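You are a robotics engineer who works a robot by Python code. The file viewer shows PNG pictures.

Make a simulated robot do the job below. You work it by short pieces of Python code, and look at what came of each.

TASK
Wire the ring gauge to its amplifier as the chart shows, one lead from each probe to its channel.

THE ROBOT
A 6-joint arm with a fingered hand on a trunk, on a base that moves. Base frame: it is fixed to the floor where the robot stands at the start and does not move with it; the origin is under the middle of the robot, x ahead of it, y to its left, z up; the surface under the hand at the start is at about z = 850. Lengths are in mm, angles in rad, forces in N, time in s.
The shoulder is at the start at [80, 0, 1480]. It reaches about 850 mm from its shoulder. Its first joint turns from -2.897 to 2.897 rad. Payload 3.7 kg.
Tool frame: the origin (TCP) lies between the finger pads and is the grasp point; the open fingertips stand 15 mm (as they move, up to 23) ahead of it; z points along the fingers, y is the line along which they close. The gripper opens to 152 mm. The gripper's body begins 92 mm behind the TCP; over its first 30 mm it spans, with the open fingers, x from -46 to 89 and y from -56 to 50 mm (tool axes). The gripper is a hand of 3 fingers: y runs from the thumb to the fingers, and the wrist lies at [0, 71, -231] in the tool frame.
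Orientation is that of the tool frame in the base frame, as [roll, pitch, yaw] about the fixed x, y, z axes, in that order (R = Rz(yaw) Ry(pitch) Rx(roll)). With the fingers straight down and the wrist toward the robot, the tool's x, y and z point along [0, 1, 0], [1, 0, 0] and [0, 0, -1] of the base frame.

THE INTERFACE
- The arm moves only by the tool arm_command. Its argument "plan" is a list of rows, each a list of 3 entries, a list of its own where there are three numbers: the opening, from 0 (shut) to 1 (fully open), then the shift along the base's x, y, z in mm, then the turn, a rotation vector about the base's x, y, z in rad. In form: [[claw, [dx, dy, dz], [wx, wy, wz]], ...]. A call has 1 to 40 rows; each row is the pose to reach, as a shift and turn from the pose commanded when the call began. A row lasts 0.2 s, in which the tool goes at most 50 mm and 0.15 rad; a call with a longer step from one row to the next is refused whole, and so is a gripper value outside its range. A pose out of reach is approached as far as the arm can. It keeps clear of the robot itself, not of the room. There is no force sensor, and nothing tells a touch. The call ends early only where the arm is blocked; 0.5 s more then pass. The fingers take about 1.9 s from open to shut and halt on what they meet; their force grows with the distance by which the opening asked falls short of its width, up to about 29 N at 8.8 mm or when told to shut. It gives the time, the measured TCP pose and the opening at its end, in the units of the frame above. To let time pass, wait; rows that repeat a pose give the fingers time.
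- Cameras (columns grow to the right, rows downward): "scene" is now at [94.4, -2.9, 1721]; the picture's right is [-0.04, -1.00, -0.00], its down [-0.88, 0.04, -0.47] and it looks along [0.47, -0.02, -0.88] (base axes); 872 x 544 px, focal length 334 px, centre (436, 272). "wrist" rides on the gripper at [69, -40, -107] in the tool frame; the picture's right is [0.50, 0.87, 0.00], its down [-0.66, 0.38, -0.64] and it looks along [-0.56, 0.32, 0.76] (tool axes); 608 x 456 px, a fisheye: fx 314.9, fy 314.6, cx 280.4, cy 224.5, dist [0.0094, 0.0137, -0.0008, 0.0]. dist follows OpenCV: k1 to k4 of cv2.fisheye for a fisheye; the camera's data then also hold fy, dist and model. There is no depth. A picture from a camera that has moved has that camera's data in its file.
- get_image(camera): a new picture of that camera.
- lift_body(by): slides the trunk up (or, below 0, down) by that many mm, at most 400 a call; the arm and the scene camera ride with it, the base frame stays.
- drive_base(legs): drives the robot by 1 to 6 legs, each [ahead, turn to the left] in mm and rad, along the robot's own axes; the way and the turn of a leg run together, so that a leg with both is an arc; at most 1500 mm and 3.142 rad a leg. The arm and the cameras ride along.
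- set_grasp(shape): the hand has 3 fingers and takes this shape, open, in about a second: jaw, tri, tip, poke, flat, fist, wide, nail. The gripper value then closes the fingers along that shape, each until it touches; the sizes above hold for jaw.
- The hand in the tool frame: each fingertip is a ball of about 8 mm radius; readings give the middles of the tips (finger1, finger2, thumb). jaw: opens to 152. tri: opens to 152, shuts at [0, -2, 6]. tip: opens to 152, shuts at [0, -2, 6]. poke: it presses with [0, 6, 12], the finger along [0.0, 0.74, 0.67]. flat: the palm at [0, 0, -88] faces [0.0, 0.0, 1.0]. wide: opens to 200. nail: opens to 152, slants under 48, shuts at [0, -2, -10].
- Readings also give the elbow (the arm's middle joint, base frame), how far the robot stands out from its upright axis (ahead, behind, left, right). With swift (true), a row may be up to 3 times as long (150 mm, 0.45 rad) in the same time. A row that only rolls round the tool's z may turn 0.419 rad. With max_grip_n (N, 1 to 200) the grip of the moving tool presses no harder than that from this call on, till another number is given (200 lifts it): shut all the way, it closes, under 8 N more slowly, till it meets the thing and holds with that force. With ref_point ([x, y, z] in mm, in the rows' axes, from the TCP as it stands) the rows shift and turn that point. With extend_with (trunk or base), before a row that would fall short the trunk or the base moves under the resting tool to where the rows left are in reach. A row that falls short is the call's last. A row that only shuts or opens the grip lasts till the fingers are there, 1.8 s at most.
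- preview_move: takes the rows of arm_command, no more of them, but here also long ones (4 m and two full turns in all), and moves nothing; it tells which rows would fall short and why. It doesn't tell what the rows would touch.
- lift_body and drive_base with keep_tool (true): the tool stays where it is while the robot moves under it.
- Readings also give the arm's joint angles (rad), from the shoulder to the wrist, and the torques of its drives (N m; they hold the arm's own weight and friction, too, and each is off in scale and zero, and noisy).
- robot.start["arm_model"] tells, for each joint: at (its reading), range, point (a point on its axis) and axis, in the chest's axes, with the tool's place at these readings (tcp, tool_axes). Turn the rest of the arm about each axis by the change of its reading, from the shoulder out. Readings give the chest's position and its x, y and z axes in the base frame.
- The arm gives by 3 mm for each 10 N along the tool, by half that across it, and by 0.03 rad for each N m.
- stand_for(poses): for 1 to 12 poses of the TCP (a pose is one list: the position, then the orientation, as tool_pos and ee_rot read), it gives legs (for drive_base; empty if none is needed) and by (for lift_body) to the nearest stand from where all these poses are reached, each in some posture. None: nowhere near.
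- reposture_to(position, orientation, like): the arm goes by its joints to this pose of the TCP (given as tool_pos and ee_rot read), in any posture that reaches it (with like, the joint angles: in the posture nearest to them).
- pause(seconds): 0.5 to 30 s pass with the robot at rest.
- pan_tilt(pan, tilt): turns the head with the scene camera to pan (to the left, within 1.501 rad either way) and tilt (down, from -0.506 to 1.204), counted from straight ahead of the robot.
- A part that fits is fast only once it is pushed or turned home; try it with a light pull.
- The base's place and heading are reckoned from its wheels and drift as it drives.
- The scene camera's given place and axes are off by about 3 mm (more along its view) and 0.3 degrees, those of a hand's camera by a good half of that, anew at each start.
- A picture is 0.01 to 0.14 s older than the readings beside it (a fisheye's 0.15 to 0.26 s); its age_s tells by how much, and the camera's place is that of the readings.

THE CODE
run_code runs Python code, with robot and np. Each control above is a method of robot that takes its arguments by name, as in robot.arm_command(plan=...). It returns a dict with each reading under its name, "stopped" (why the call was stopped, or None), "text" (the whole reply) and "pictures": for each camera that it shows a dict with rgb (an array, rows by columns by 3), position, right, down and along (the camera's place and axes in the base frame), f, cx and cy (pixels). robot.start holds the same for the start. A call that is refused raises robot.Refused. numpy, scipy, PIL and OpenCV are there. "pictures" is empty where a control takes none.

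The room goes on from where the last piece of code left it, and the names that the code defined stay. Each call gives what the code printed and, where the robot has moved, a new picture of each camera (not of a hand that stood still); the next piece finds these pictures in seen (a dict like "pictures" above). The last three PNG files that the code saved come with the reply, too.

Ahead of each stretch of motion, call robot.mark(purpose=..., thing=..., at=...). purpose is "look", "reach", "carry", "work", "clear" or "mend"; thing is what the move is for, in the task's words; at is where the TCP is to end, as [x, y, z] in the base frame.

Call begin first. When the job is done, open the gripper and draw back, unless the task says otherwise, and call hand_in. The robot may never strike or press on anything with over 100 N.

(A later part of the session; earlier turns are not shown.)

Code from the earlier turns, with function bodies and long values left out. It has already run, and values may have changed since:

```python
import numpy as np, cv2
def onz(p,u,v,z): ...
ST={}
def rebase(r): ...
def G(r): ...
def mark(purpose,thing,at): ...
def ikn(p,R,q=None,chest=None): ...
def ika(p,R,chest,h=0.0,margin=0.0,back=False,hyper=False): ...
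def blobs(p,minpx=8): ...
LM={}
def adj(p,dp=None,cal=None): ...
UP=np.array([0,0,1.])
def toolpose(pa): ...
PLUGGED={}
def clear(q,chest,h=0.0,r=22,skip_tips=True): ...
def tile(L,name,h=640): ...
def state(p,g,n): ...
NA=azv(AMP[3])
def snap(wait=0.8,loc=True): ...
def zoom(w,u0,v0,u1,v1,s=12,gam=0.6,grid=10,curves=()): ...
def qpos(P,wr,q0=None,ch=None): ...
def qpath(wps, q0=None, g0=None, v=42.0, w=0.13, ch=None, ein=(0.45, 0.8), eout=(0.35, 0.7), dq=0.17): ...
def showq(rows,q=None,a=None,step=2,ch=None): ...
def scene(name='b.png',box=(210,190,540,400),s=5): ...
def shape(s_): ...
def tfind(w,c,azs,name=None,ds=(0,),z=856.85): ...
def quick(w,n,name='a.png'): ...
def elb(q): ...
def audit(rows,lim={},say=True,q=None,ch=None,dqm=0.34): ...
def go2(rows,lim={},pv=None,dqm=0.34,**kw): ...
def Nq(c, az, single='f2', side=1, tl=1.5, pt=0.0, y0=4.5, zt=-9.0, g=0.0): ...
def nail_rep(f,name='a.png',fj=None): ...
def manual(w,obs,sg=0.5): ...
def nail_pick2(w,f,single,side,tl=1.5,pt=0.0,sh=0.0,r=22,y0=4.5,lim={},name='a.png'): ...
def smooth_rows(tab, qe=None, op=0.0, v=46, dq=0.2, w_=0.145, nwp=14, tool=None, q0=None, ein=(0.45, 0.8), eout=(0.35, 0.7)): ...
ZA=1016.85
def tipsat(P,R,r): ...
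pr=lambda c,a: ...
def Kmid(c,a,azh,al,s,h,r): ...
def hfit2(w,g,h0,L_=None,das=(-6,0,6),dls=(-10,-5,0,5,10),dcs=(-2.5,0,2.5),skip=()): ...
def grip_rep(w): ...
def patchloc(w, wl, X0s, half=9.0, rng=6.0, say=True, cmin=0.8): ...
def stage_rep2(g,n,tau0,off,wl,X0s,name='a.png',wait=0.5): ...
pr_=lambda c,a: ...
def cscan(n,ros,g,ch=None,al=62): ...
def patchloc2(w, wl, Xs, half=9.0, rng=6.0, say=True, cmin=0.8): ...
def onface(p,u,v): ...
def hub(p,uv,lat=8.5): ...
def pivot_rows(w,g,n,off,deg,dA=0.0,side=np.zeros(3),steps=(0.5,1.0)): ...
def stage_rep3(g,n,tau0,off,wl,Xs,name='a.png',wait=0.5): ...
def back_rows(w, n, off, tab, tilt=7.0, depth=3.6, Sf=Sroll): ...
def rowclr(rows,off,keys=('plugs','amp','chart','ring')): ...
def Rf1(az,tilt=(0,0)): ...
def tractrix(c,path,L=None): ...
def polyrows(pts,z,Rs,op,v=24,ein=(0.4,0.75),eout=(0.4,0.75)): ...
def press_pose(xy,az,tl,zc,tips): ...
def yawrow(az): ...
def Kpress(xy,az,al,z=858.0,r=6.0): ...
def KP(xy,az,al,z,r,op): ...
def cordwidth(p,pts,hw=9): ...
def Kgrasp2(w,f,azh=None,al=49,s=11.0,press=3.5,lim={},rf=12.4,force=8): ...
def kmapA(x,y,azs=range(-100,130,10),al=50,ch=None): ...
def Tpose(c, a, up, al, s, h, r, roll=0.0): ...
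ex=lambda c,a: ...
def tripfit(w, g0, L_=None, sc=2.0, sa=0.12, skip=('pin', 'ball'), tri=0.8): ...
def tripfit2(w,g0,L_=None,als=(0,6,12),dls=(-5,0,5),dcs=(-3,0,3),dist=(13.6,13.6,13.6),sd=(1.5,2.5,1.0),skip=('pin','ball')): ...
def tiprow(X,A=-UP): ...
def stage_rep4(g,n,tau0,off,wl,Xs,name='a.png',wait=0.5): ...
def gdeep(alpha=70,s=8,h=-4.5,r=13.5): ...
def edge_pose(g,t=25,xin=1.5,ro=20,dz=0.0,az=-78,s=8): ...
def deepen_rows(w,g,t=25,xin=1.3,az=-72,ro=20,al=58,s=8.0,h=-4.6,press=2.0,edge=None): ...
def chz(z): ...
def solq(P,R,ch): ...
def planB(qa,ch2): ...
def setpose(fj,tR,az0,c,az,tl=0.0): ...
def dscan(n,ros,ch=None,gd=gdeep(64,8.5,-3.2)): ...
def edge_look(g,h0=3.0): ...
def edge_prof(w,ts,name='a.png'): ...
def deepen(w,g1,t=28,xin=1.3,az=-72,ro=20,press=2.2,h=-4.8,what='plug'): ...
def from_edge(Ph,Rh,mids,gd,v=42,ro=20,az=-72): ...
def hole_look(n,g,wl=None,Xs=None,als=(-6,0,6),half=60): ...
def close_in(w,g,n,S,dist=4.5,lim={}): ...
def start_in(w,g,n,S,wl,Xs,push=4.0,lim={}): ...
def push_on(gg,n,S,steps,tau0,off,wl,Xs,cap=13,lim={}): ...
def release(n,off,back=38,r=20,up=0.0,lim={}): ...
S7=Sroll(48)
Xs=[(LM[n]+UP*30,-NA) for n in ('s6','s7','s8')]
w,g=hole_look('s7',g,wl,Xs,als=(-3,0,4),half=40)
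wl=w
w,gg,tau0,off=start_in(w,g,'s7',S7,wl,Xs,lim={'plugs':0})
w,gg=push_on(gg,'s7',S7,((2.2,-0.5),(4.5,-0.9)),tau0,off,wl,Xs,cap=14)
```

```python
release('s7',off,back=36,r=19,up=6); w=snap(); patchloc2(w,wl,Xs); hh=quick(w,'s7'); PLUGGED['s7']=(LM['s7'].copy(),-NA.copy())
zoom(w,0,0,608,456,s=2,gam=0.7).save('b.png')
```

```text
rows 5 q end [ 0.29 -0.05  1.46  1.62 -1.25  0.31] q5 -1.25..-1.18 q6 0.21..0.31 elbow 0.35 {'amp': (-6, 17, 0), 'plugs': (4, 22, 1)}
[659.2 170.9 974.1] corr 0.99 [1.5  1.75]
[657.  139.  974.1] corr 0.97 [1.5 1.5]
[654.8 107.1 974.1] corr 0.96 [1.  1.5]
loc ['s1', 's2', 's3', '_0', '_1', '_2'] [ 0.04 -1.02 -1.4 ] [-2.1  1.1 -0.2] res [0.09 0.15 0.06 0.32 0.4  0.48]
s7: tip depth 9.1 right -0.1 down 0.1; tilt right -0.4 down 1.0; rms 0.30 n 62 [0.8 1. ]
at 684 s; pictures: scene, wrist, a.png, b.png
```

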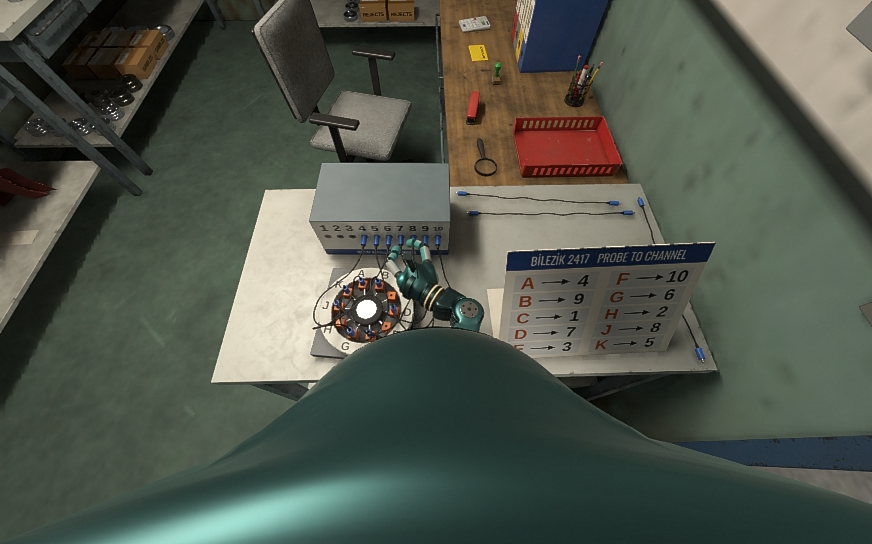

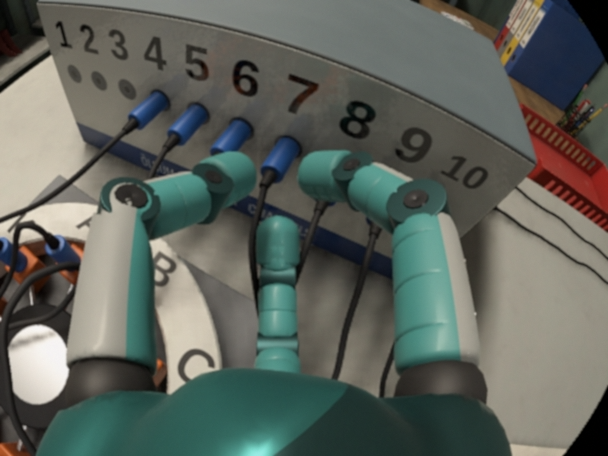

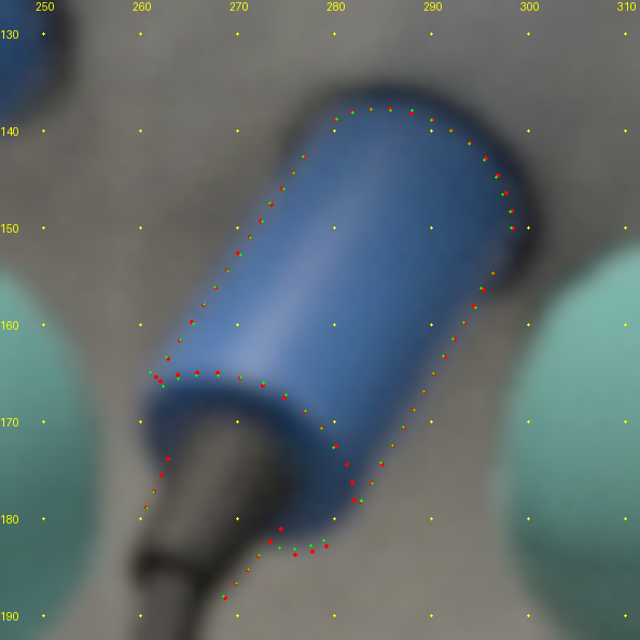

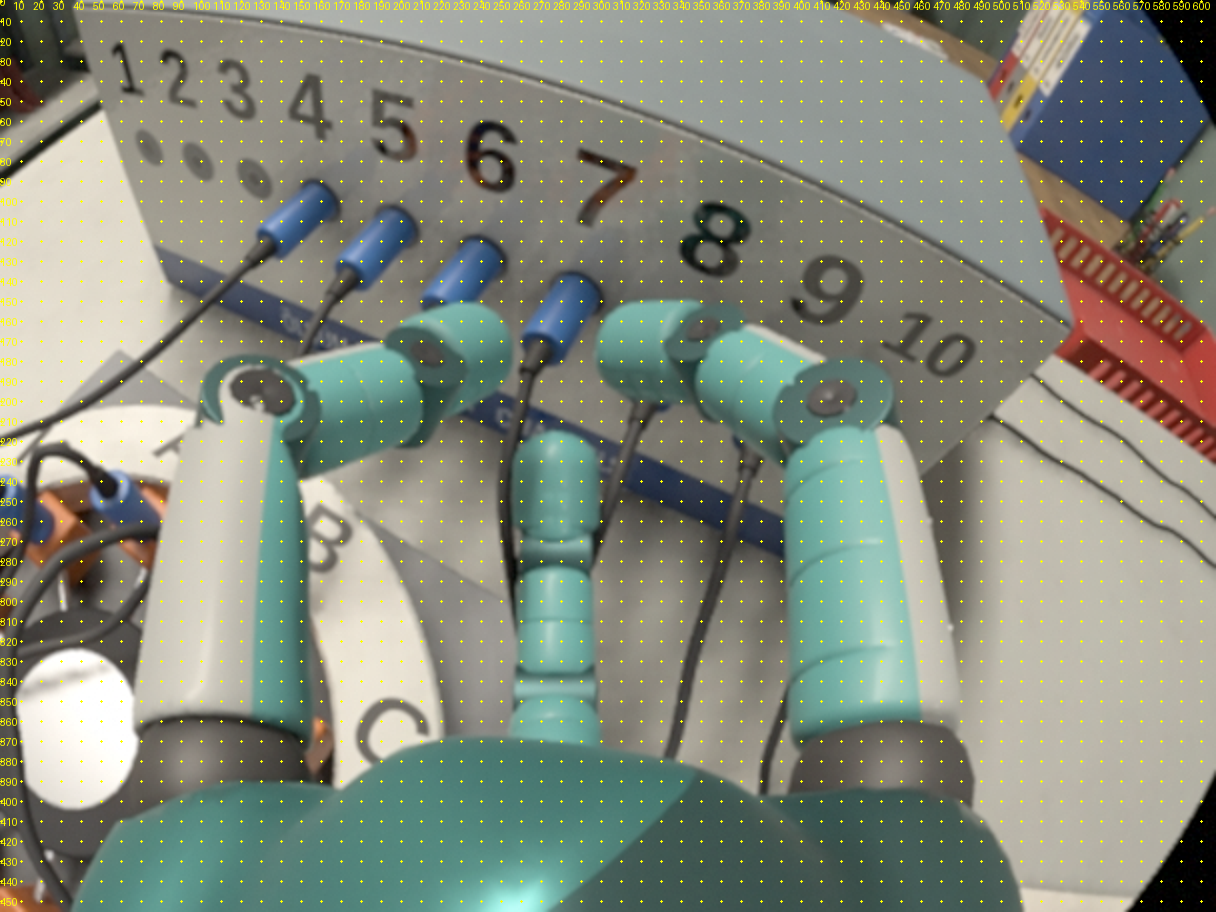

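```python
for k,cc,azs,zs in (('L5',(793.5,-75),(90,),(1260,1230,1200,1170)),('L4',(872.5,-48),(88,),(1200,1150,1100,1050))):
  for zc in zs:
    for az_ in azs:
      for tl in (1.5,6,10,15,20,25):
        P,R,_=Nq((*cc,856.85),az_,'th',-1,tl=tl,pt=0,y0=3.9)
        for q in ika(P,R,chz(zc),ST['h'],margin=0.02):
            if abs(q[3])>2.3 or elb(q)<0.0 or q[2]<0.2: continue
            c_=clear(q,chz(zc),ST['h'],r=21); m=min((v[0],k_,v[1]) for k_,v in c_.items() if k_!='table')
            print(k,zc,az_,tl,np.round(q,2),m,'chart',c_['chart'],'table',c_['table'])
print(robot.start['text'][:900])
```

```text
L5 1260 90 6 [ 0.25  1.08  0.39  0.31 -0.71  2.71] (18, 'chart', 9) chart (18, 9) table (23, 29)
L5 1260 90 10 [ 0.26  0.95  0.65  0.31 -0.77  2.73] (17, 'chart', 9) chart (17, 9) table (21, 29)
L5 1260 90 15 [ 0.27  0.85  0.81  0.35 -0.76  2.71] (17, 'chart', 9) chart (17, 9) table (18, 29)
L5 1260 90 20 [ 0.28  0.78  0.92  0.41 -0.71  2.67] (16, 'chart', 9) chart (16, 9) table (14, 29)
L5 1260 90 25 [ 0.29  0.71  1.    0.48 -0.65  2.62] (16, 'chart', 9) chart (16, 9) table (11, 29)
L5 1230 90 6 [ 0.25  1.03  0.61  0.26 -0.88  2.78] (21, 'chart', 8) chart (21, 8) table (23, 29)
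L5 1230 90 10 [ 0.26  0.94  0.78  0.28 -0.89  2.78] (22, 'chart', 9) chart (22, 9) table (21, 29)
L5 1230 90 15 [ 0.27  0.85  0.92  0.32 -0.86  2.76] (21, 'chart', 9) chart (21, 9) table (18, 29)
L5 1230 90 20 [ 0.28  0.78  1.02  0.36 -0.81  2.73] (19, 'chart', 9) chart (19, 9) table (14, 29)
L5 1230 90 25 [ 0.29  0.72  1.1   0.42 -0.75  2.69] (18, 'chart', 9) chart (18, 9) table (11, 29)
L5 1200 90 1.5 [ 0.24  1.17  0.45  0.22 -0.92  2.8 ] (20, 'chart', 8) chart (20, 8) table (26, 29)
L5 1200 90 6 [ 0.25  1.03  0.73  0.24 -0.99  2.81] (23, 'amp', 29) chart (23, 8) table (23, 29)
L5 1200 90 10 [ 0.26  0.95  0.87  0.26 -0.99  2.81] (23, 'amp', 29) chart (23, 8) table (21, 29)
L5 1200 90 15 [ 0.27  0.87  1.    0.29 -0.96  2.8 ] (23, 'amp', 29) chart (24, 8) table (18, 29)
L5 1200 90 20 [ 0.28  0.8   1.1   0.33 -0.9   2.78] (23, 'amp', 29) chart (24, 9) table (14, 29)
L5 1200 90 25 [ 0.29  0.74  1.18  0.38 -0.84  2.74] (22, 'chart', 9) chart (22, 9) table (11, 29)
L5 1170 90 1.5 [ 0.24  1.16  0.58  0.21 -1.04  2.83] (21, 'chart', 6) chart (21, 6) table (26, 29)
L5 1170 90 6 [ 0.25  1.05  0.8   0.23 -1.08  2.84] (22, 'chart', 6) chart (22, 6) table (23, 29)
L5 1170 90 10 [ 0.26  0.98  0.94  0.25 -1.07  2.84] (22, 'chart', 6) chart (22, 6) table (21, 29)
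L5 1170 90 15 [ 0.27  0.9   1.06  0.28 -1.04  2.83] (23, 'amp', 29) chart (24, 6) table (18, 29)
L5 1170 90 20 [ 0.28  0.83  1.16  0.31 -0.99  2.81] (23, 'amp', 29) chart (25, 6) table (14, 29)
L5 1170 90 25 [ 0.29  0.76  1.24  0.36 -0.92  2.79] (23, 'amp', 29) chart (26, 8) table (11, 29)
L4 1200 88 25 [ 0.19  1.15  0.3   0.48 -0.36  2.61] (-11, 'amp', 29) chart (39, 6) table (11, 29)
L4 1150 88 20 [ 0.19  1.25  0.32  0.3  -0.55  2.8 ] (-11, 'amp', 29) chart (38, 6) table (14, 29)
L4 1150 88 25 [ 0.19  1.08  0.65  0.29 -0.62  2.83] (-11, 'amp', 29) chart (40, 6) table (11, 29)
L4 1100 88 20 [ 0.19  1.23  0.55  0.22 -0.76  2.89] (-11, 'amp', 29) chart (40, 6) table (14, 29)
L4 1100 88 25 [ 0.19  1.11  0.77  0.24 -0.77  2.89] (-11, 'amp', 29) chart (43, 6) table (11, 29)
L4 1050 88 20 [ 0.19  1.29  0.61  0.2  -0.87  2.92] (-11, 'amp', 29) chart (45, 6) table (14, 29)
L4 1050 88 25 [ 0.19  1.17  0.82  0.21 -0.88  2.93] (-11, 'amp', 29) chart (48, 5) table (11, 29)
clock: 0.0
tool_pos: [448.8, -399.8, 1135.9]
ee_rot: [-3.141, -0.001, 1.572]
finger_gap: 151.8
shape: jaw
fingertips: [[72.9, 42.1, 6.4], [-72.8, 41.6, 6.5], [-0.5, -83.8, 6.5]]
joint angles: [0.737, 1.365, 0.0, 0.04, -0.478, -1.923, -0.784]
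joint torques: [0.5, 21.26, -0.7, 4.71, -0.55, -0.26, 0.05]
elbow: [333.3, -228.8, 1443.0]
trunk travel left (down, up): [-840.0, 0.0]
robot x, y, heading: [-1.5, -0.7, -0.003]
stands out: [582.0, 268.0, 304.0, 484.0]
chest position: [-0.6, -0.9, 1480.3]
chest axes: [[1.0, 0.0, 0.0001], [0.0, 1.0, 0.0001], [-0.0001, -0.0001, 1.0]]
head pan, tilt: [-0.042, 1.079]
at 684 s; pictures: none, as the robot has not moved
```

```python
c5=np.array([793.5,-75.0,856.85]); Pn,Rn,_=Nq(c5,89,'th',-1,tl=3,y0=3.9); dzt=1200-ST['chest'][2]; ch2=chz(1200)
ql=solq(Pn+UP*36,Rn,ch2); print(ql,dzt)
for z in np.linspace(ST['chest'][2],1200,7): c_=clear(ql,chz(z),ST['h'],r=21); print(round(z),c_['amp'],c_['chart'],c_['plugs'],c_['table'],c_['ring'])
q0=ikn(ST['cp'],ST['cR']); wr=lambda t:q0[3:]+(ql[3:]-q0[3:])*t
rowsA=qpath([(qpos((590,122,1015),wr(0.08)),G(19)),(qpos((625,75,1105),wr(0.38)),G(30)),(qpos((670,30,1140),wr(0.6)),G(40))],v=46,w=0.145,dq=0.2)
showq(rowsA); qa=audit(rowsA); print(clear(qa,ST['chest'],ST['h'],r=84))
rowsB=qpath([(qpos((745,-35,1135),wr(0.85)),G(45)),(ql,G(21))],q0=qa,g0=1.0,v=30); showq(rowsB,q=qa); audit(rowsB,q=qa)
```

```text
[ 0.24  1.12  0.69  0.19 -1.08  2.86] -227.9000000000001
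1428 (105, 27) (157, 6) (216, 28) (289, 29) (356, 28)
1390 (76, 27) (123, 6) (189, 28) (251, 29) (335, 28)
1352 (51, 28) (91, 6) (166, 28) (213, 29) (305, 6)
1314 (31, 29) (62, 6) (145, 29) (175, 29) (269, 6)
1276 (22, 29) (37, 8) (127, 29) (137, 29) (235, 6)
1238 (22, 29) (22, 8) (117, 29) (99, 29) (201, 6)
1200 (22, 29) (22, 8) (117, 29) (61, 29) (168, 6)
0 [595. 126. 981.] [ 0.29 -0.08  1.56  1.58 -1.24  0.37] z [ 0.9  0.3 -0.3] 
2 [ 596.  115. 1041.] [ 0.29 -0.11  1.87  1.41 -1.22  0.68] z [ 0.9  0.2 -0.3] 
4 [ 614.   91. 1095.] [ 0.27 -0.04  2.07  1.2  -1.2   1.07] z [ 0.9  0.1 -0.4] 
6 [ 635.   62. 1107.] [ 0.25  0.06  2.11  0.98 -1.17  1.45] z [ 0.8 -0.  -0.5] 
8 [ 663.   35. 1133.] [ 0.23  0.19  2.1   0.8  -1.15  1.78] z [ 0.8 -0.1 -0.6] 
9 [ 670.   30. 1140.] [ 0.23  0.22  2.09  0.76 -1.15  1.85] z [ 0.8 -0.1 -0.6] 
rows 10 q end [ 0.23  0.22  2.09  0.76 -1.15  1.85] q5 -1.24..-1.15 q6 0.37..1.85 elbow 0.28 {'plugs': (23, 27, 0)}
{'amp': (58, 27), 'chart': (113, 12), 'gauge': (205, 27), 'wall': (580, 13), 'table': (203, 6), 'stand': (195, 10), 'ring': (208, 27), 'plugs': (113, 27)}
0 [ 675.   24. 1140.] [ 0.23  0.25  2.07  0.73 -1.14  1.91] z [ 0.8 -0.1 -0.6] 
2 [ 698.   -1. 1137.] [ 0.23  0.35  1.97  0.59 -1.13  2.15] z [ 0.7 -0.1 -0.7] 
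4 [ 730.  -26. 1134.] [ 0.23  0.49  1.79  0.45 -1.11  2.4 ] z [ 0.6 -0.1 -0.8] 
6 [ 770.  -50. 1134.] [ 0.23  0.69  1.5   0.33 -1.1   2.61] z [ 0.4 -0.1 -0.9] 
8 [ 793.  -66. 1125.] [ 0.24  0.87  1.18  0.25 -1.09  2.75] z [ 0.3 -0.1 -1. ] 
10 [ 796.  -74. 1115.] [ 0.24  1.04  0.86  0.21 -1.08  2.84] z [ 0.1 -0.  -1. ] 
12 [ 790.  -75. 1112.] [ 0.24  1.12  0.69  0.19 -1.08  2.86] z [ 0.1 -0.  -1. ] 
rows 13 q end [ 0.24  1.12  0.69  0.19 -1.08  2.86] q5 -1.14..-1.08 q6 1.91..2.86 elbow 0.64 {}
at 684 s; pictures: none, as the robot has not moved
```

```python
mark('reach','left plug of the next spare lead',Pn); go2(rowsA,max_grip_n=29); shape('nail')
rowsB=qpath([(qpos((745,-35,1135),wr(0.85)),G(45)),(ql,G(21))],g0=1.0,v=30); go2(rowsB,max_grip_n=29)
w=snap(); L_=[]; f=tfind(w,c5[:2],(80,86,92),L_,ds=(-3,0,3)); print(f,'cmd-tool',ST['cp']-toolpose(adj(w))[0]); tile(L_,'a.png',h=420)
s_=scene('b.png',box=(295,205,475,375),s=7)
```

```text
rows 10 q end [ 0.23  0.22  2.09  0.76 -1.15  1.85] q5 -1.24..-1.15 q6 0.37..1.85 elbow 0.28 {'plugs': (23, 27, 0)}
rows 13 q end [ 0.24  1.12  0.69  0.19 -1.08  2.86] q5 -1.15..-1.08 q6 1.91..2.86 elbow 0.63 {}
{'c': array([790.96, -74.45, 856.85]), 'a': array([ 0.08,  1.  , -0.  ]), 'n': 81, 'inl': 62.78853655107268, 'rms': 0.43, 'az': 85.2972581729785, 'sd': array([0.2, 0.8])} cmd-tool [ 0.34 -1.75 -1.74]
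at 691 s; pictures: scene, wrist, a.png, b.png
```

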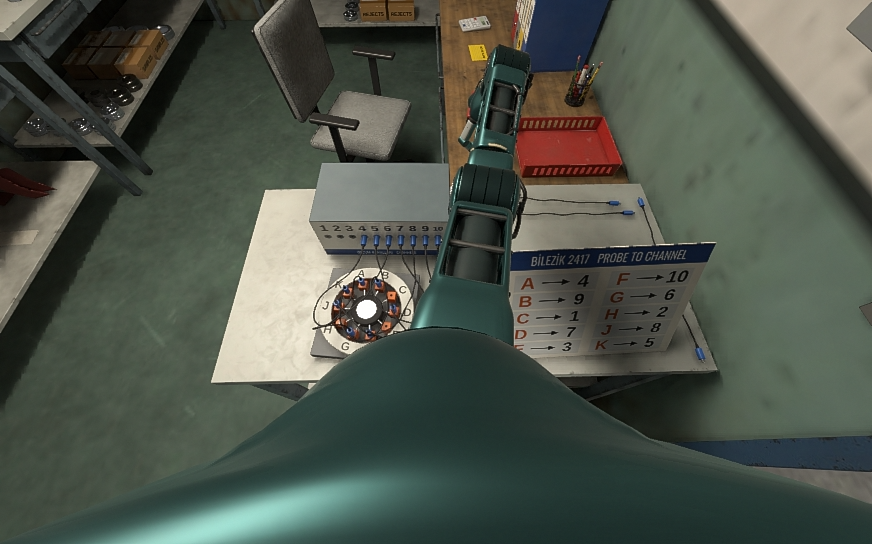

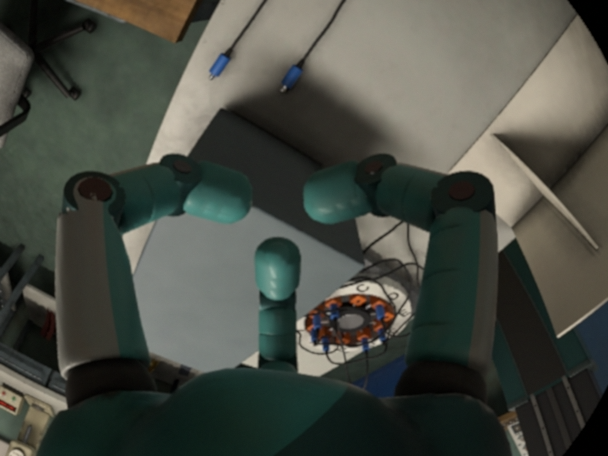

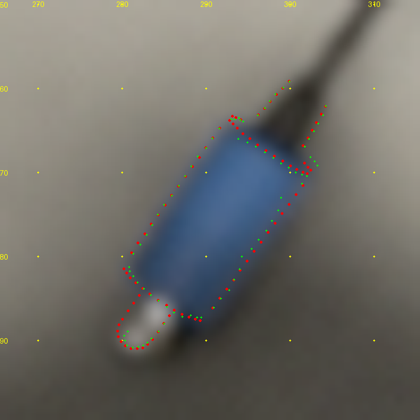

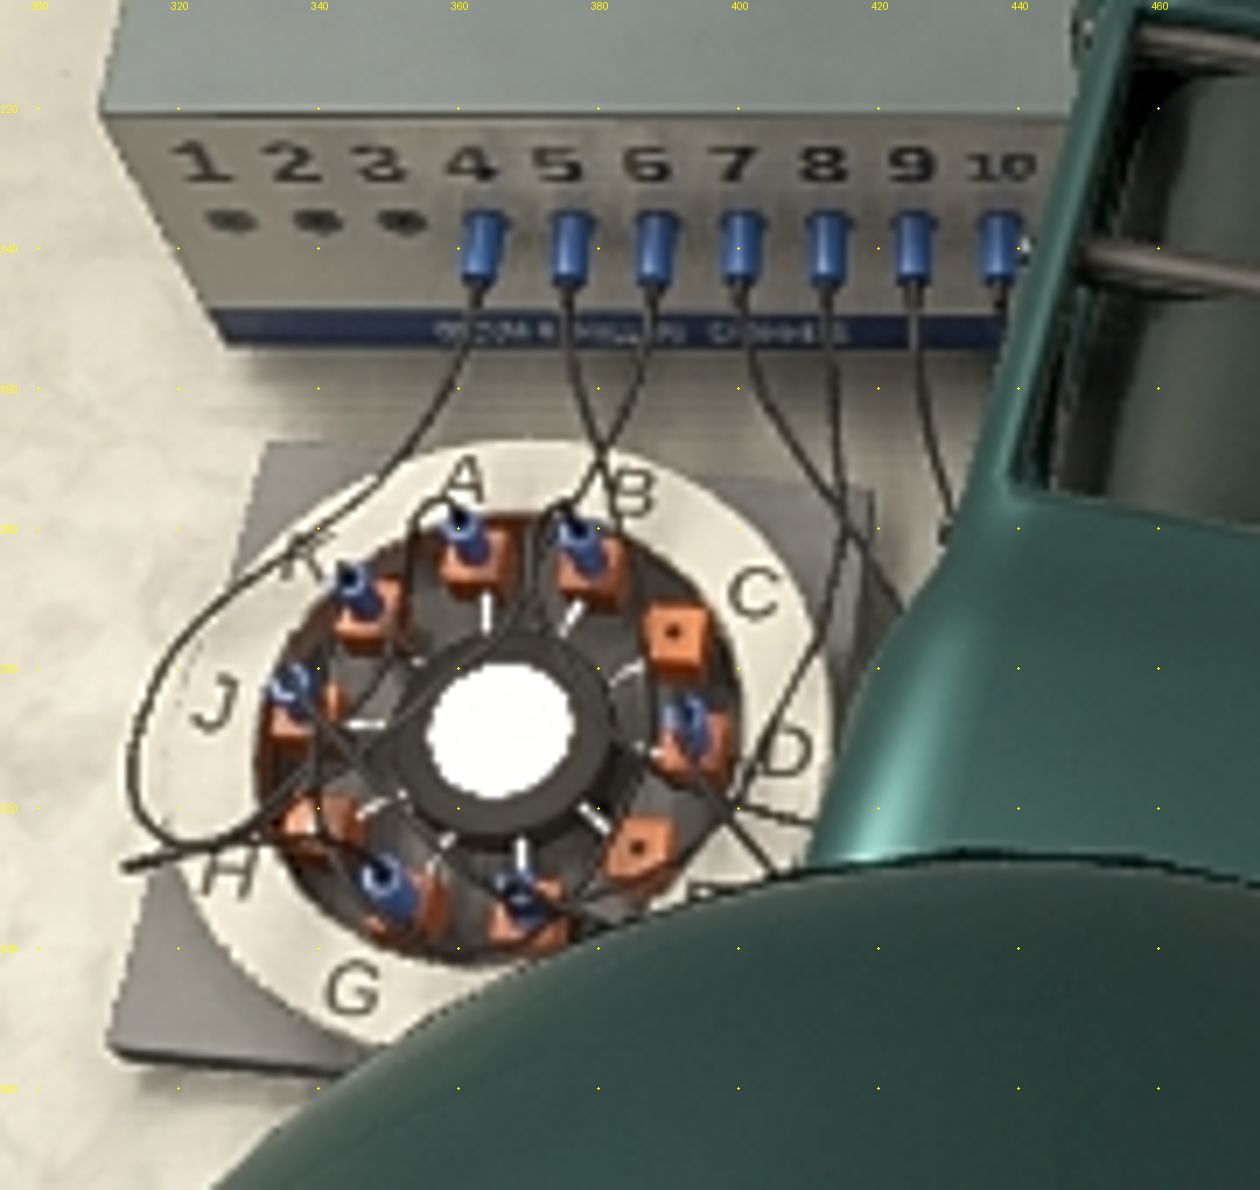

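```python
r=robot.lift_body(by=-226); rebase(r); print(ST['chest'],ST['cp']-ST['p'])
w=snap(); L_=[]; f=tfind(w,f['c'][:2],(80,86,92),L_,ds=(-3,0,3)); print(f,'cmd-tool',ST['cp']-toolpose(adj(w))[0],toolpose(adj(w))[0]); tile(L_,'a.png',h=420)
```

```text
t 694.0 p [792.7, -72.4, 888.6] e [-3.089, 0.002, -1.589] gap 25.5 tips [[18.7, 11.4, -9.9], [-17.3, 11.1, -9.6], [-0.3, -20.8, -10.8]] 
  q [0.243, 1.129, 0.0, 0.654, 0.195, -1.056, 2.862] tau [0.6, 21.16, -0.71, 5.83, 0.0, 0.85, 0.04] chest [63.2, 83.9, 1207.6] stop None
[  63.2   83.9 1207.6] [0. 0. 0.]
{'c': array([791.29, -73.08, 856.85]), 'a': array([ 0.05,  1.  , -0.  ]), 'n': 77, 'inl': 59.917435667484106, 'rms': 0.37, 'az': 86.9911772867845, 'sd': array([0.1, 0.5])} cmd-tool [-0.8  -1.3  -0.36] [793.5  -71.1  888.96]
at 694 s; pictures: scene, wrist, a.png
```

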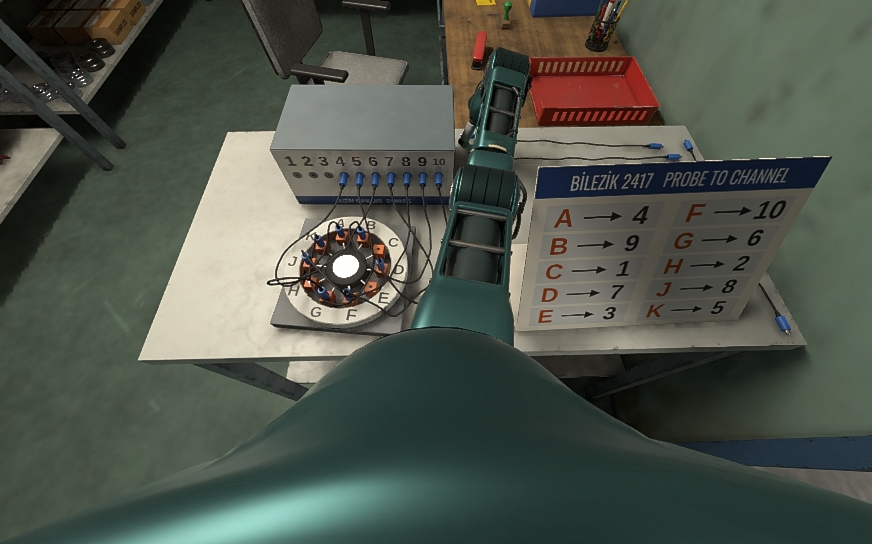

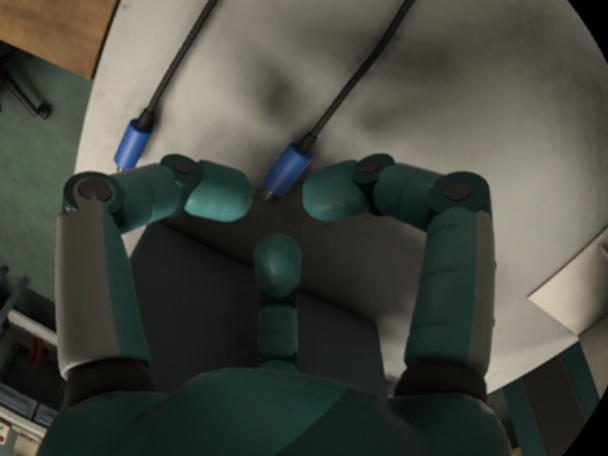

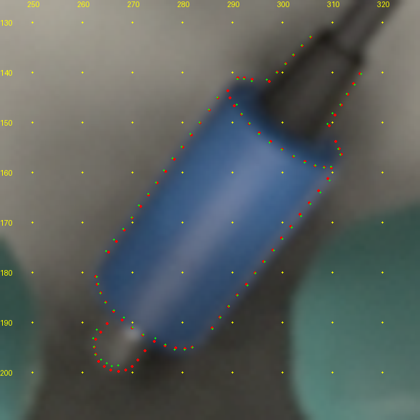

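```python
f_=dict(f); f_['az']=88.5
w,fj=nail_pick2(w,f_,'th',-1,tl=3,pt=0.0,sh=-0.5,r=20.5,y0=3.9,lim={'chart':16})
s_=scene('b.png',box=(255,195,445,345),s=8)
```

```text
rows 4 q end [ 0.24  1.08  0.6   0.2  -0.96  2.85] q5 -1.03..-0.96 q6 2.85..2.87 elbow 1.47 {'amp': (21, 29, 0), 'chart': (23, 8, 0), 'table': (25, 29, 2)}
in hand c [ 0.4  -4.68 -8.25] a [-1.   -0.04 -0.  ] fingers (along,lat,up) [-15.5   13.32   3.17  14.91  13.43   1.94   0.78 -13.1    1.65] plug at [794.25 -74.25 856.85] cmd-tool [-2.94 -0.02 -0.88]
at 696 s; pictures: scene, wrist, a.png, b.png
```

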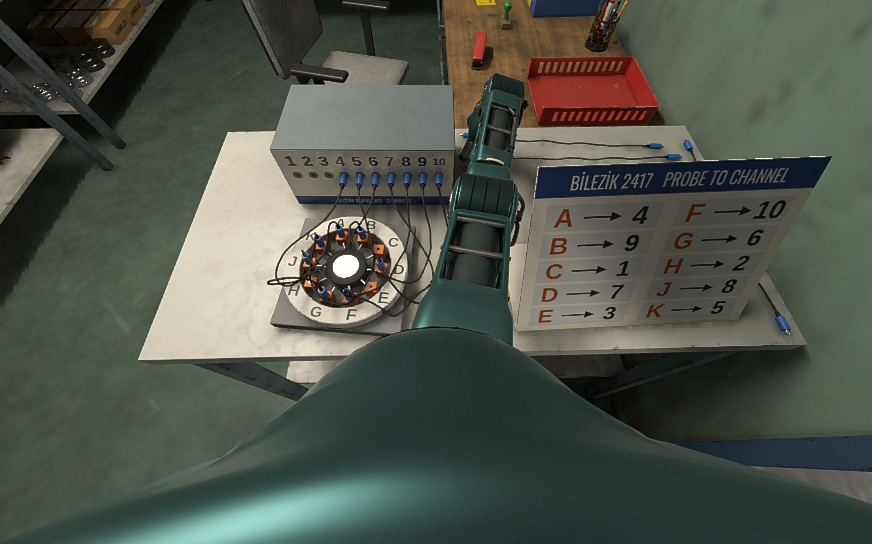

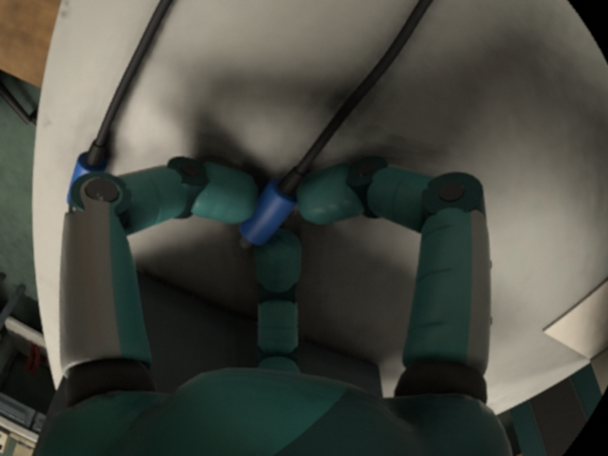

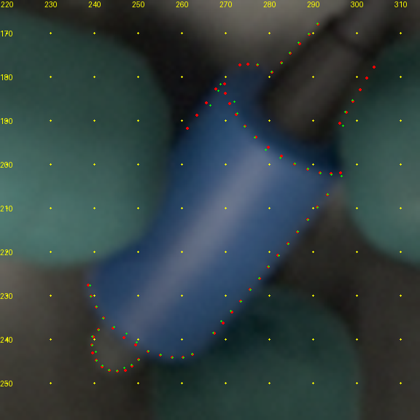

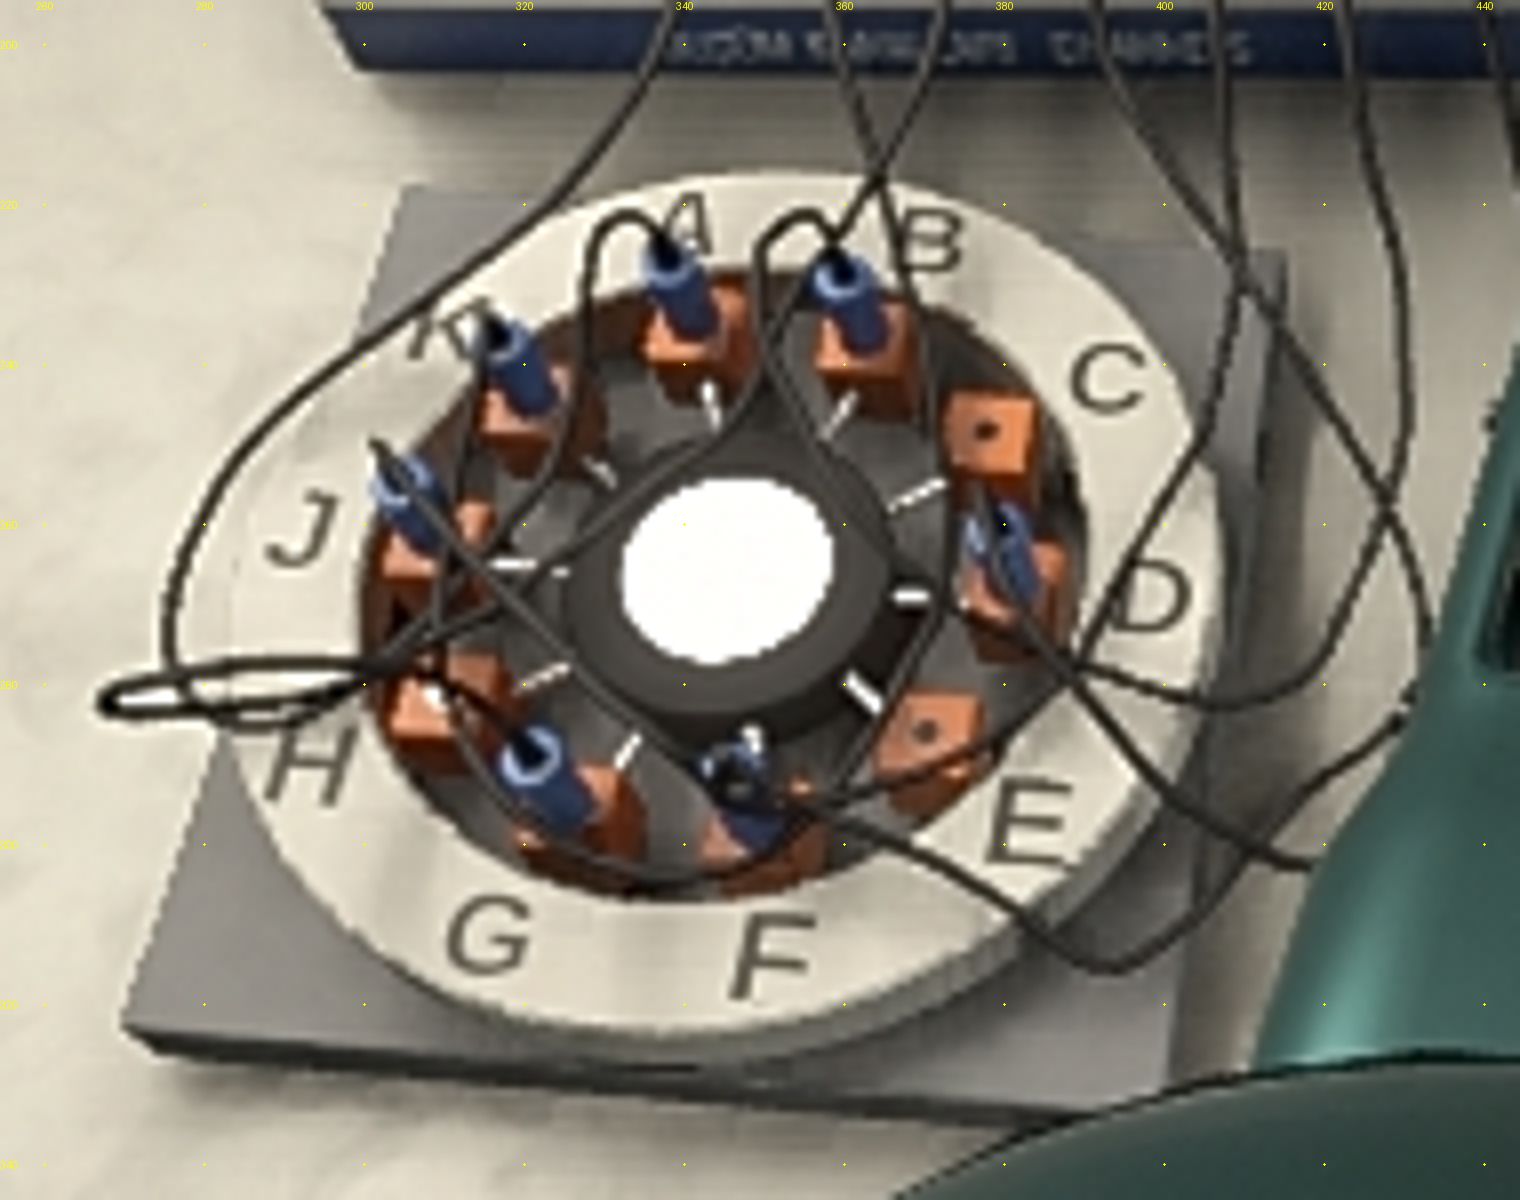

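```python
tp,tR=toolpose(adj(w)); a_w=tR@fj['a']; az0=np.degrees(np.arctan2(a_w[1],a_w[0])); print(az0)
Pa,Ra=ST['cp'].copy(),ST['cR'].copy(); Ps,Rs=setpose(fj,tR,az0,(719,176,ZA),32)
mark('carry',"spare lead's plug onto the amplifier's top",Ps)
go2([(Pa+UP*z+[-z*0.3,0,0],Ra,0.0) for z in (7,15)],{'table':-3,'chart':16},max_grip_n=5)
r=robot.lift_body(by=222); rebase(r); print(ST['chest'],ST['cp']-ST['p'])
w,fj=nail_rep(f,fj=fj)
qe=solq(Ps+UP*12,Rs,ST['chest']); print(qe)
TAB2=[(0.12,(700,-55,1075),0.15,-1.45,2.62),(0.25,(630,-15,1070),0.1,-1.75,2.1),(0.4,(602,30,1078),0,-1.88,1.2),(0.57,(602,60,1088),-0.15,-1.88,0.1),(0.74,(625,95,1085),-0.35,-1.78,-1.0),(0.9,(695,152,1062),-0.55,-1.52,-1.85)]
rows=smooth_rows(TAB2,qe,0.0,nwp=20); showq(rows); audit(rows,{'amp':-7})
```

```text
86.38670467412621
rows 2 q end [ 0.24  1.06  0.72  0.19 -1.05  2.87] q5 -1.05..-1.00 q6 2.86..2.87 elbow 1.45 {'amp': (23, 29, 0), 'chart': (23, 8, 0)}
t 700.2 p [782.5, -73.9, 1079.8] e [-3.093, -0.003, -1.596] gap 19.9 tips [[14.9, 9.7, -11.1], [-14.5, 9.0, -10.9], [0.1, -17.8, -9.9]] 
  q [0.246, 1.056, 0.0, 0.719, 0.188, -1.049, 2.864] tau [0.59, 22.01, -0.55, 6.56, -0.07, 0.67, 0.09] chest [64.2, 85.1, 1423.9] stop None
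[  64.2   85.1 1423.9] [0. 0. 0.]
in hand c [-0.66 -4.73 -8.04] a [-1.   -0.05 -0.02] fingers (along,lat,up) [-16.16  13.67   3.38  13.23  14.38   2.6   -0.09 -13.09   1.86] plug at [ 787.99  -71.82 1089.57] cmd-tool [-1.16 -1.5  -1.5 ]
[-0.33  0.9   0.84 -0.72 -1.5  -1.9 ]
0 [ 781.  -74. 1079.] [ 0.25  1.01  0.81  0.19 -1.07  2.86] z [ 0.1 -0.  -1. ] 
2 [ 749.  -68. 1078.] [ 0.24  0.83  1.17  0.17 -1.22  2.79] z [ 0.1 -0.1 -1. ] 
4 [ 696.  -53. 1075.] [ 0.19  0.72  1.43  0.15 -1.47  2.6 ] z [ 0.  -0.2 -1. ] 
6 [ 658.  -36. 1072.] [ 0.13  0.61  1.62  0.13 -1.63  2.38] z [ 0.  -0.4 -0.9] 
8 [ 634.  -19. 1070.] [ 0.07  0.52  1.77  0.11 -1.73  2.16] z [ 0.1 -0.5 -0.9] 
10 [ 620.   -4. 1071.] [ 0.01  0.43  1.89  0.08 -1.79  1.92] z [ 0.2 -0.6 -0.8] 
12 [ 611.    9. 1073.] [-0.04  0.35  2.    0.05 -1.84  1.68] z [ 0.3 -0.6 -0.7] 
14 [ 604.   21. 1076.] [-0.08  0.28  2.08  0.03 -1.87  1.42] z [ 0.5 -0.6 -0.6] 
16 [ 602.   32. 1079.] [-0.1   0.21  2.14 -0.01 -1.88  1.14] z [ 0.6 -0.5 -0.6] 
18 [ 602.   41. 1082.] [-0.11  0.16  2.19 -0.04 -1.88  0.85] z [ 0.7 -0.5 -0.5] 
20 [ 602.   48. 1085.] [-0.1   0.12  2.22 -0.08 -1.88  0.54] z [ 0.8 -0.3 -0.4] 
22 [ 602.   56. 1088.] [-0.08  0.09  2.24 -0.13 -1.88  0.23] z [ 0.9 -0.2 -0.4] 
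24 [ 603.   65. 1088.] [-0.06  0.09  2.25 -0.18 -1.88 -0.08] z [ 0.9 -0.1 -0.4] 
26 [ 608.   74. 1087.] [-0.05  0.1   2.24 -0.23 -1.86 -0.39] z [ 0.9  0.1 -0.4] 
28 [ 615.   84. 1086.] [-0.04  0.13  2.21 -0.29 -1.82 -0.69] z [ 0.9  0.2 -0.5] 
30 [ 624.   94. 1085.] [-0.05  0.18  2.17 -0.34 -1.78 -0.97] z [ 0.8  0.2 -0.5] 
32 [ 637.  107. 1083.] [-0.08  0.25  2.1  -0.39 -1.73 -1.24] z [ 0.7  0.3 -0.6] 
34 [ 655.  120. 1078.] [-0.11  0.32  1.99 -0.44 -1.65 -1.49] z [ 0.6  0.3 -0.7] 
36 [ 676.  136. 1072.] [-0.16  0.41  1.85 -0.49 -1.57 -1.71] z [ 0.5  0.3 -0.8] 
38 [ 702.  159. 1055.] [-0.25  0.54  1.59 -0.59 -1.51 -1.87] z [ 0.4  0.2 -0.9] 
40 [ 716.  177. 1029.] [-0.31  0.72  1.2  -0.69 -1.5  -1.9 ] z [ 0.2  0.  -1. ] 
42 [ 717.  180. 1020.] [-0.33  0.82  0.99 -0.72 -1.5  -1.9 ] z [ 0.1 -0.  -1. ] 
rows 43 q end [-0.33  0.82  0.99 -0.72 -1.5  -1.9 ] q5 -1.88..-1.07 q6 -1.90..2.86 elbow 0.46 {'amp': (-6, 17, 42)}
at 700 s; pictures: scene, wrist, a.png
```

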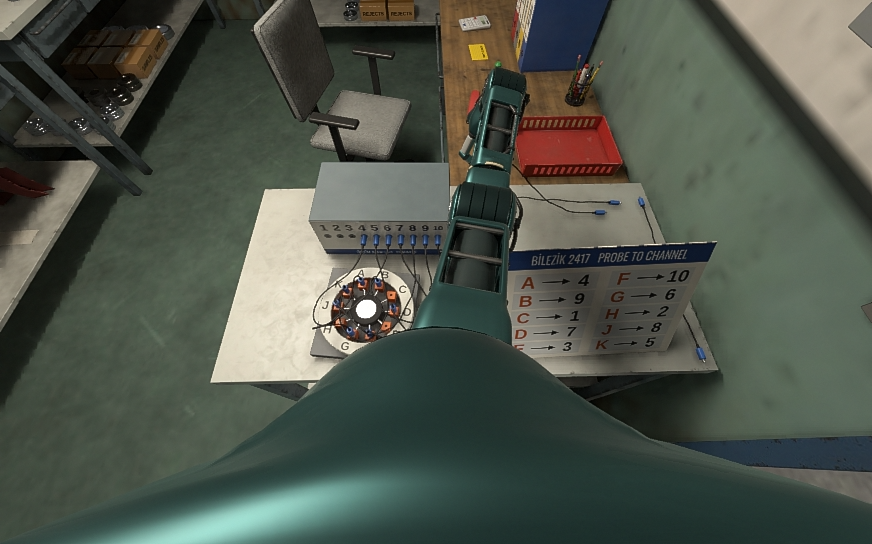

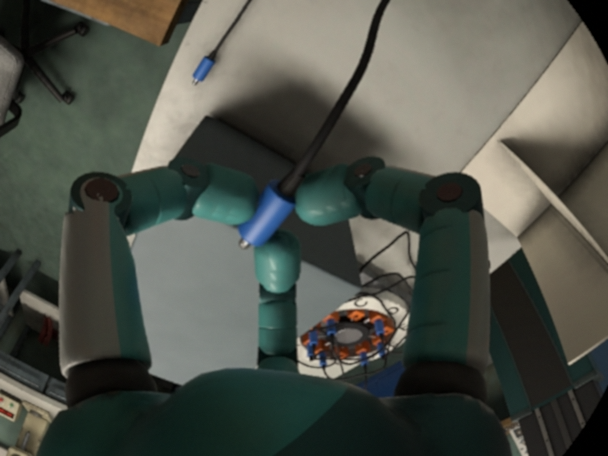

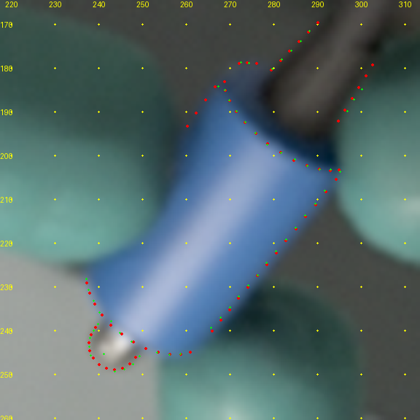

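```python
go2(rows,{'amp':-7},max_grip_n=5)
w,fj=nail_rep(f,fj=fj); s_=scene('b.png',box=(290,130,680,380),s=4)
```

```text
rows 43 q end [-0.33  0.82  0.99 -0.72 -1.5  -1.9 ] q5 -1.88..-1.07 q6 -1.90..2.86 elbow 0.46 {'amp': (-6, 17, 42)}
in hand c [-0.79 -4.69 -7.52] a [-1.   -0.04 -0.01] fingers (along,lat,up) [-15.72  11.5    2.36  13.54  13.21   3.61  -0.37 -13.13   2.38] plug at [ 721.53  176.27 1031.04] cmd-tool [-2.09  0.18 -2.81]
at 710 s; pictures: scene, wrist, a.png, b.png
```

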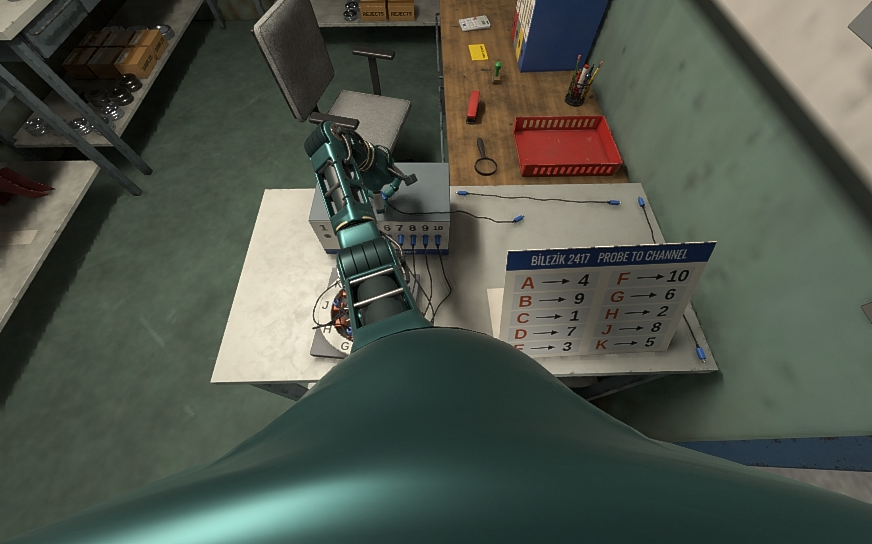

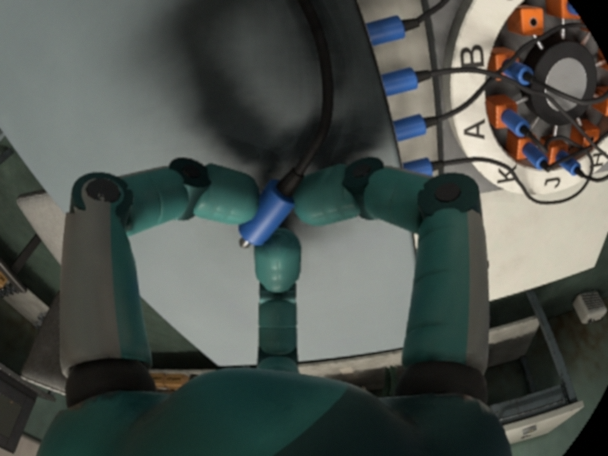

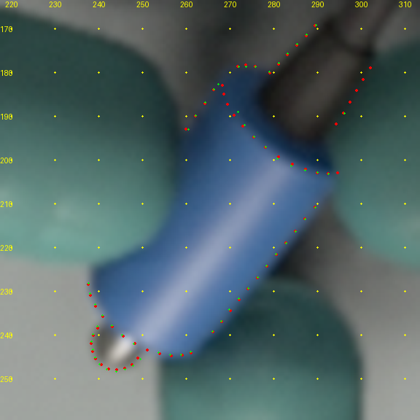

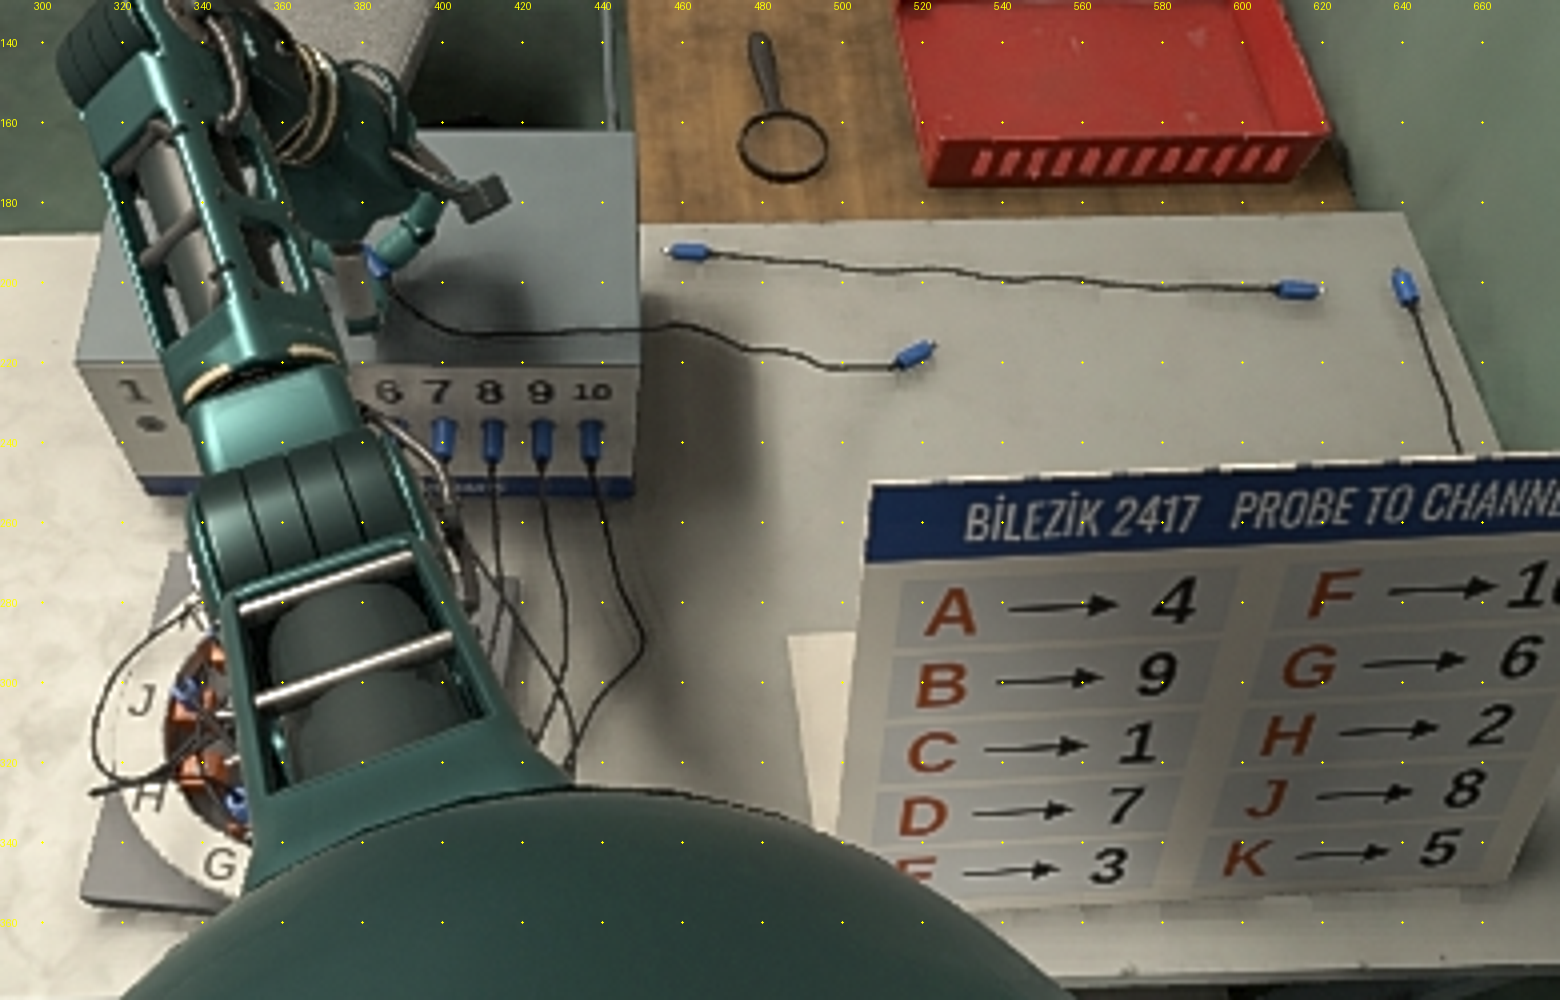

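```python
def setdown(D):
    Pa,Ra=ST['cp'].copy(),ST['cR'].copy(); D=np.array(D,float)
    rows=[(Pa+D*[0.6,0.6,0.35],Ra,0.0),(Pa+D*[1,1,0.8],Ra,0.0),(Pa+D,Ra,0.0)]
    mark('carry',"spare lead's plug onto the amplifier's top",Pa+D); go2(rows,{'amp':-22},max_grip_n=5)
    mark('clear',"spare lead's plug on the amplifier's top",Pa+D+UP*48); go2([(Pa+D,Ra,G(24)),(Pa+D+UP*7,Ra,G(24)),(Pa+D+UP*24,Ra,G(30)),(Pa+D+UP*42+[-6,0,0],Ra,G(40)),(Pa+D+UP*48+[-8,0,0],Ra,G(48))],{'amp':-22},max_grip_n=29)
    shape('jaw'); w=snap(); o=[(onz(adj(w),*c_,ZA),a_) for c_,a_ in blobs(adj(w),25) if a_>400]; print(o); c=o[0][0]
    L_=[]; f=tfind(w,c[:2],(24,32,40,48),L_,ds=(-3,0,3),z=ZA); print(f); tile(L_,'a.png',h=420); return w,f
w,f=setdown([-2,0,-13.0])
```

```text
rows 3 q end [-0.33  0.81  0.95 -0.72 -1.47 -1.87] q5 -1.49..-1.47 q6 -1.88..-1.87 elbow 1.21 {'amp': (-19, 17, 2)}
rows 5 q end [-0.33  0.81  1.14 -0.72 -1.61 -1.99] q5 -1.61..-1.47 q6 -1.99..-1.87 elbow 1.21 {'amp': (-19, 17, 0)}
[(array([ 648.85,  132.16, 1016.85]), np.int32(633)), (array([ 650.27,  153.5 , 1016.85]), np.int32(592)), (array([ 651.94,  174.68, 1016.85]), np.int32(521)), (array([ 722.22,  170.85, 1016.85]), np.int32(895)), (array([ 653.33,  196.64, 1016.85]), np.int32(433))]
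{'c': array([ 645.64,  128.17, 1016.85]), 'a': array([0.63, 0.78, 0.  ]), 'n': 12, 'inl': 8.672133379427143, 'rms': 0.29, 'az': 51.034162207701655, 'sd': array([0.4, 1.3])}
at 715 s; pictures: scene, wrist, a.png
```

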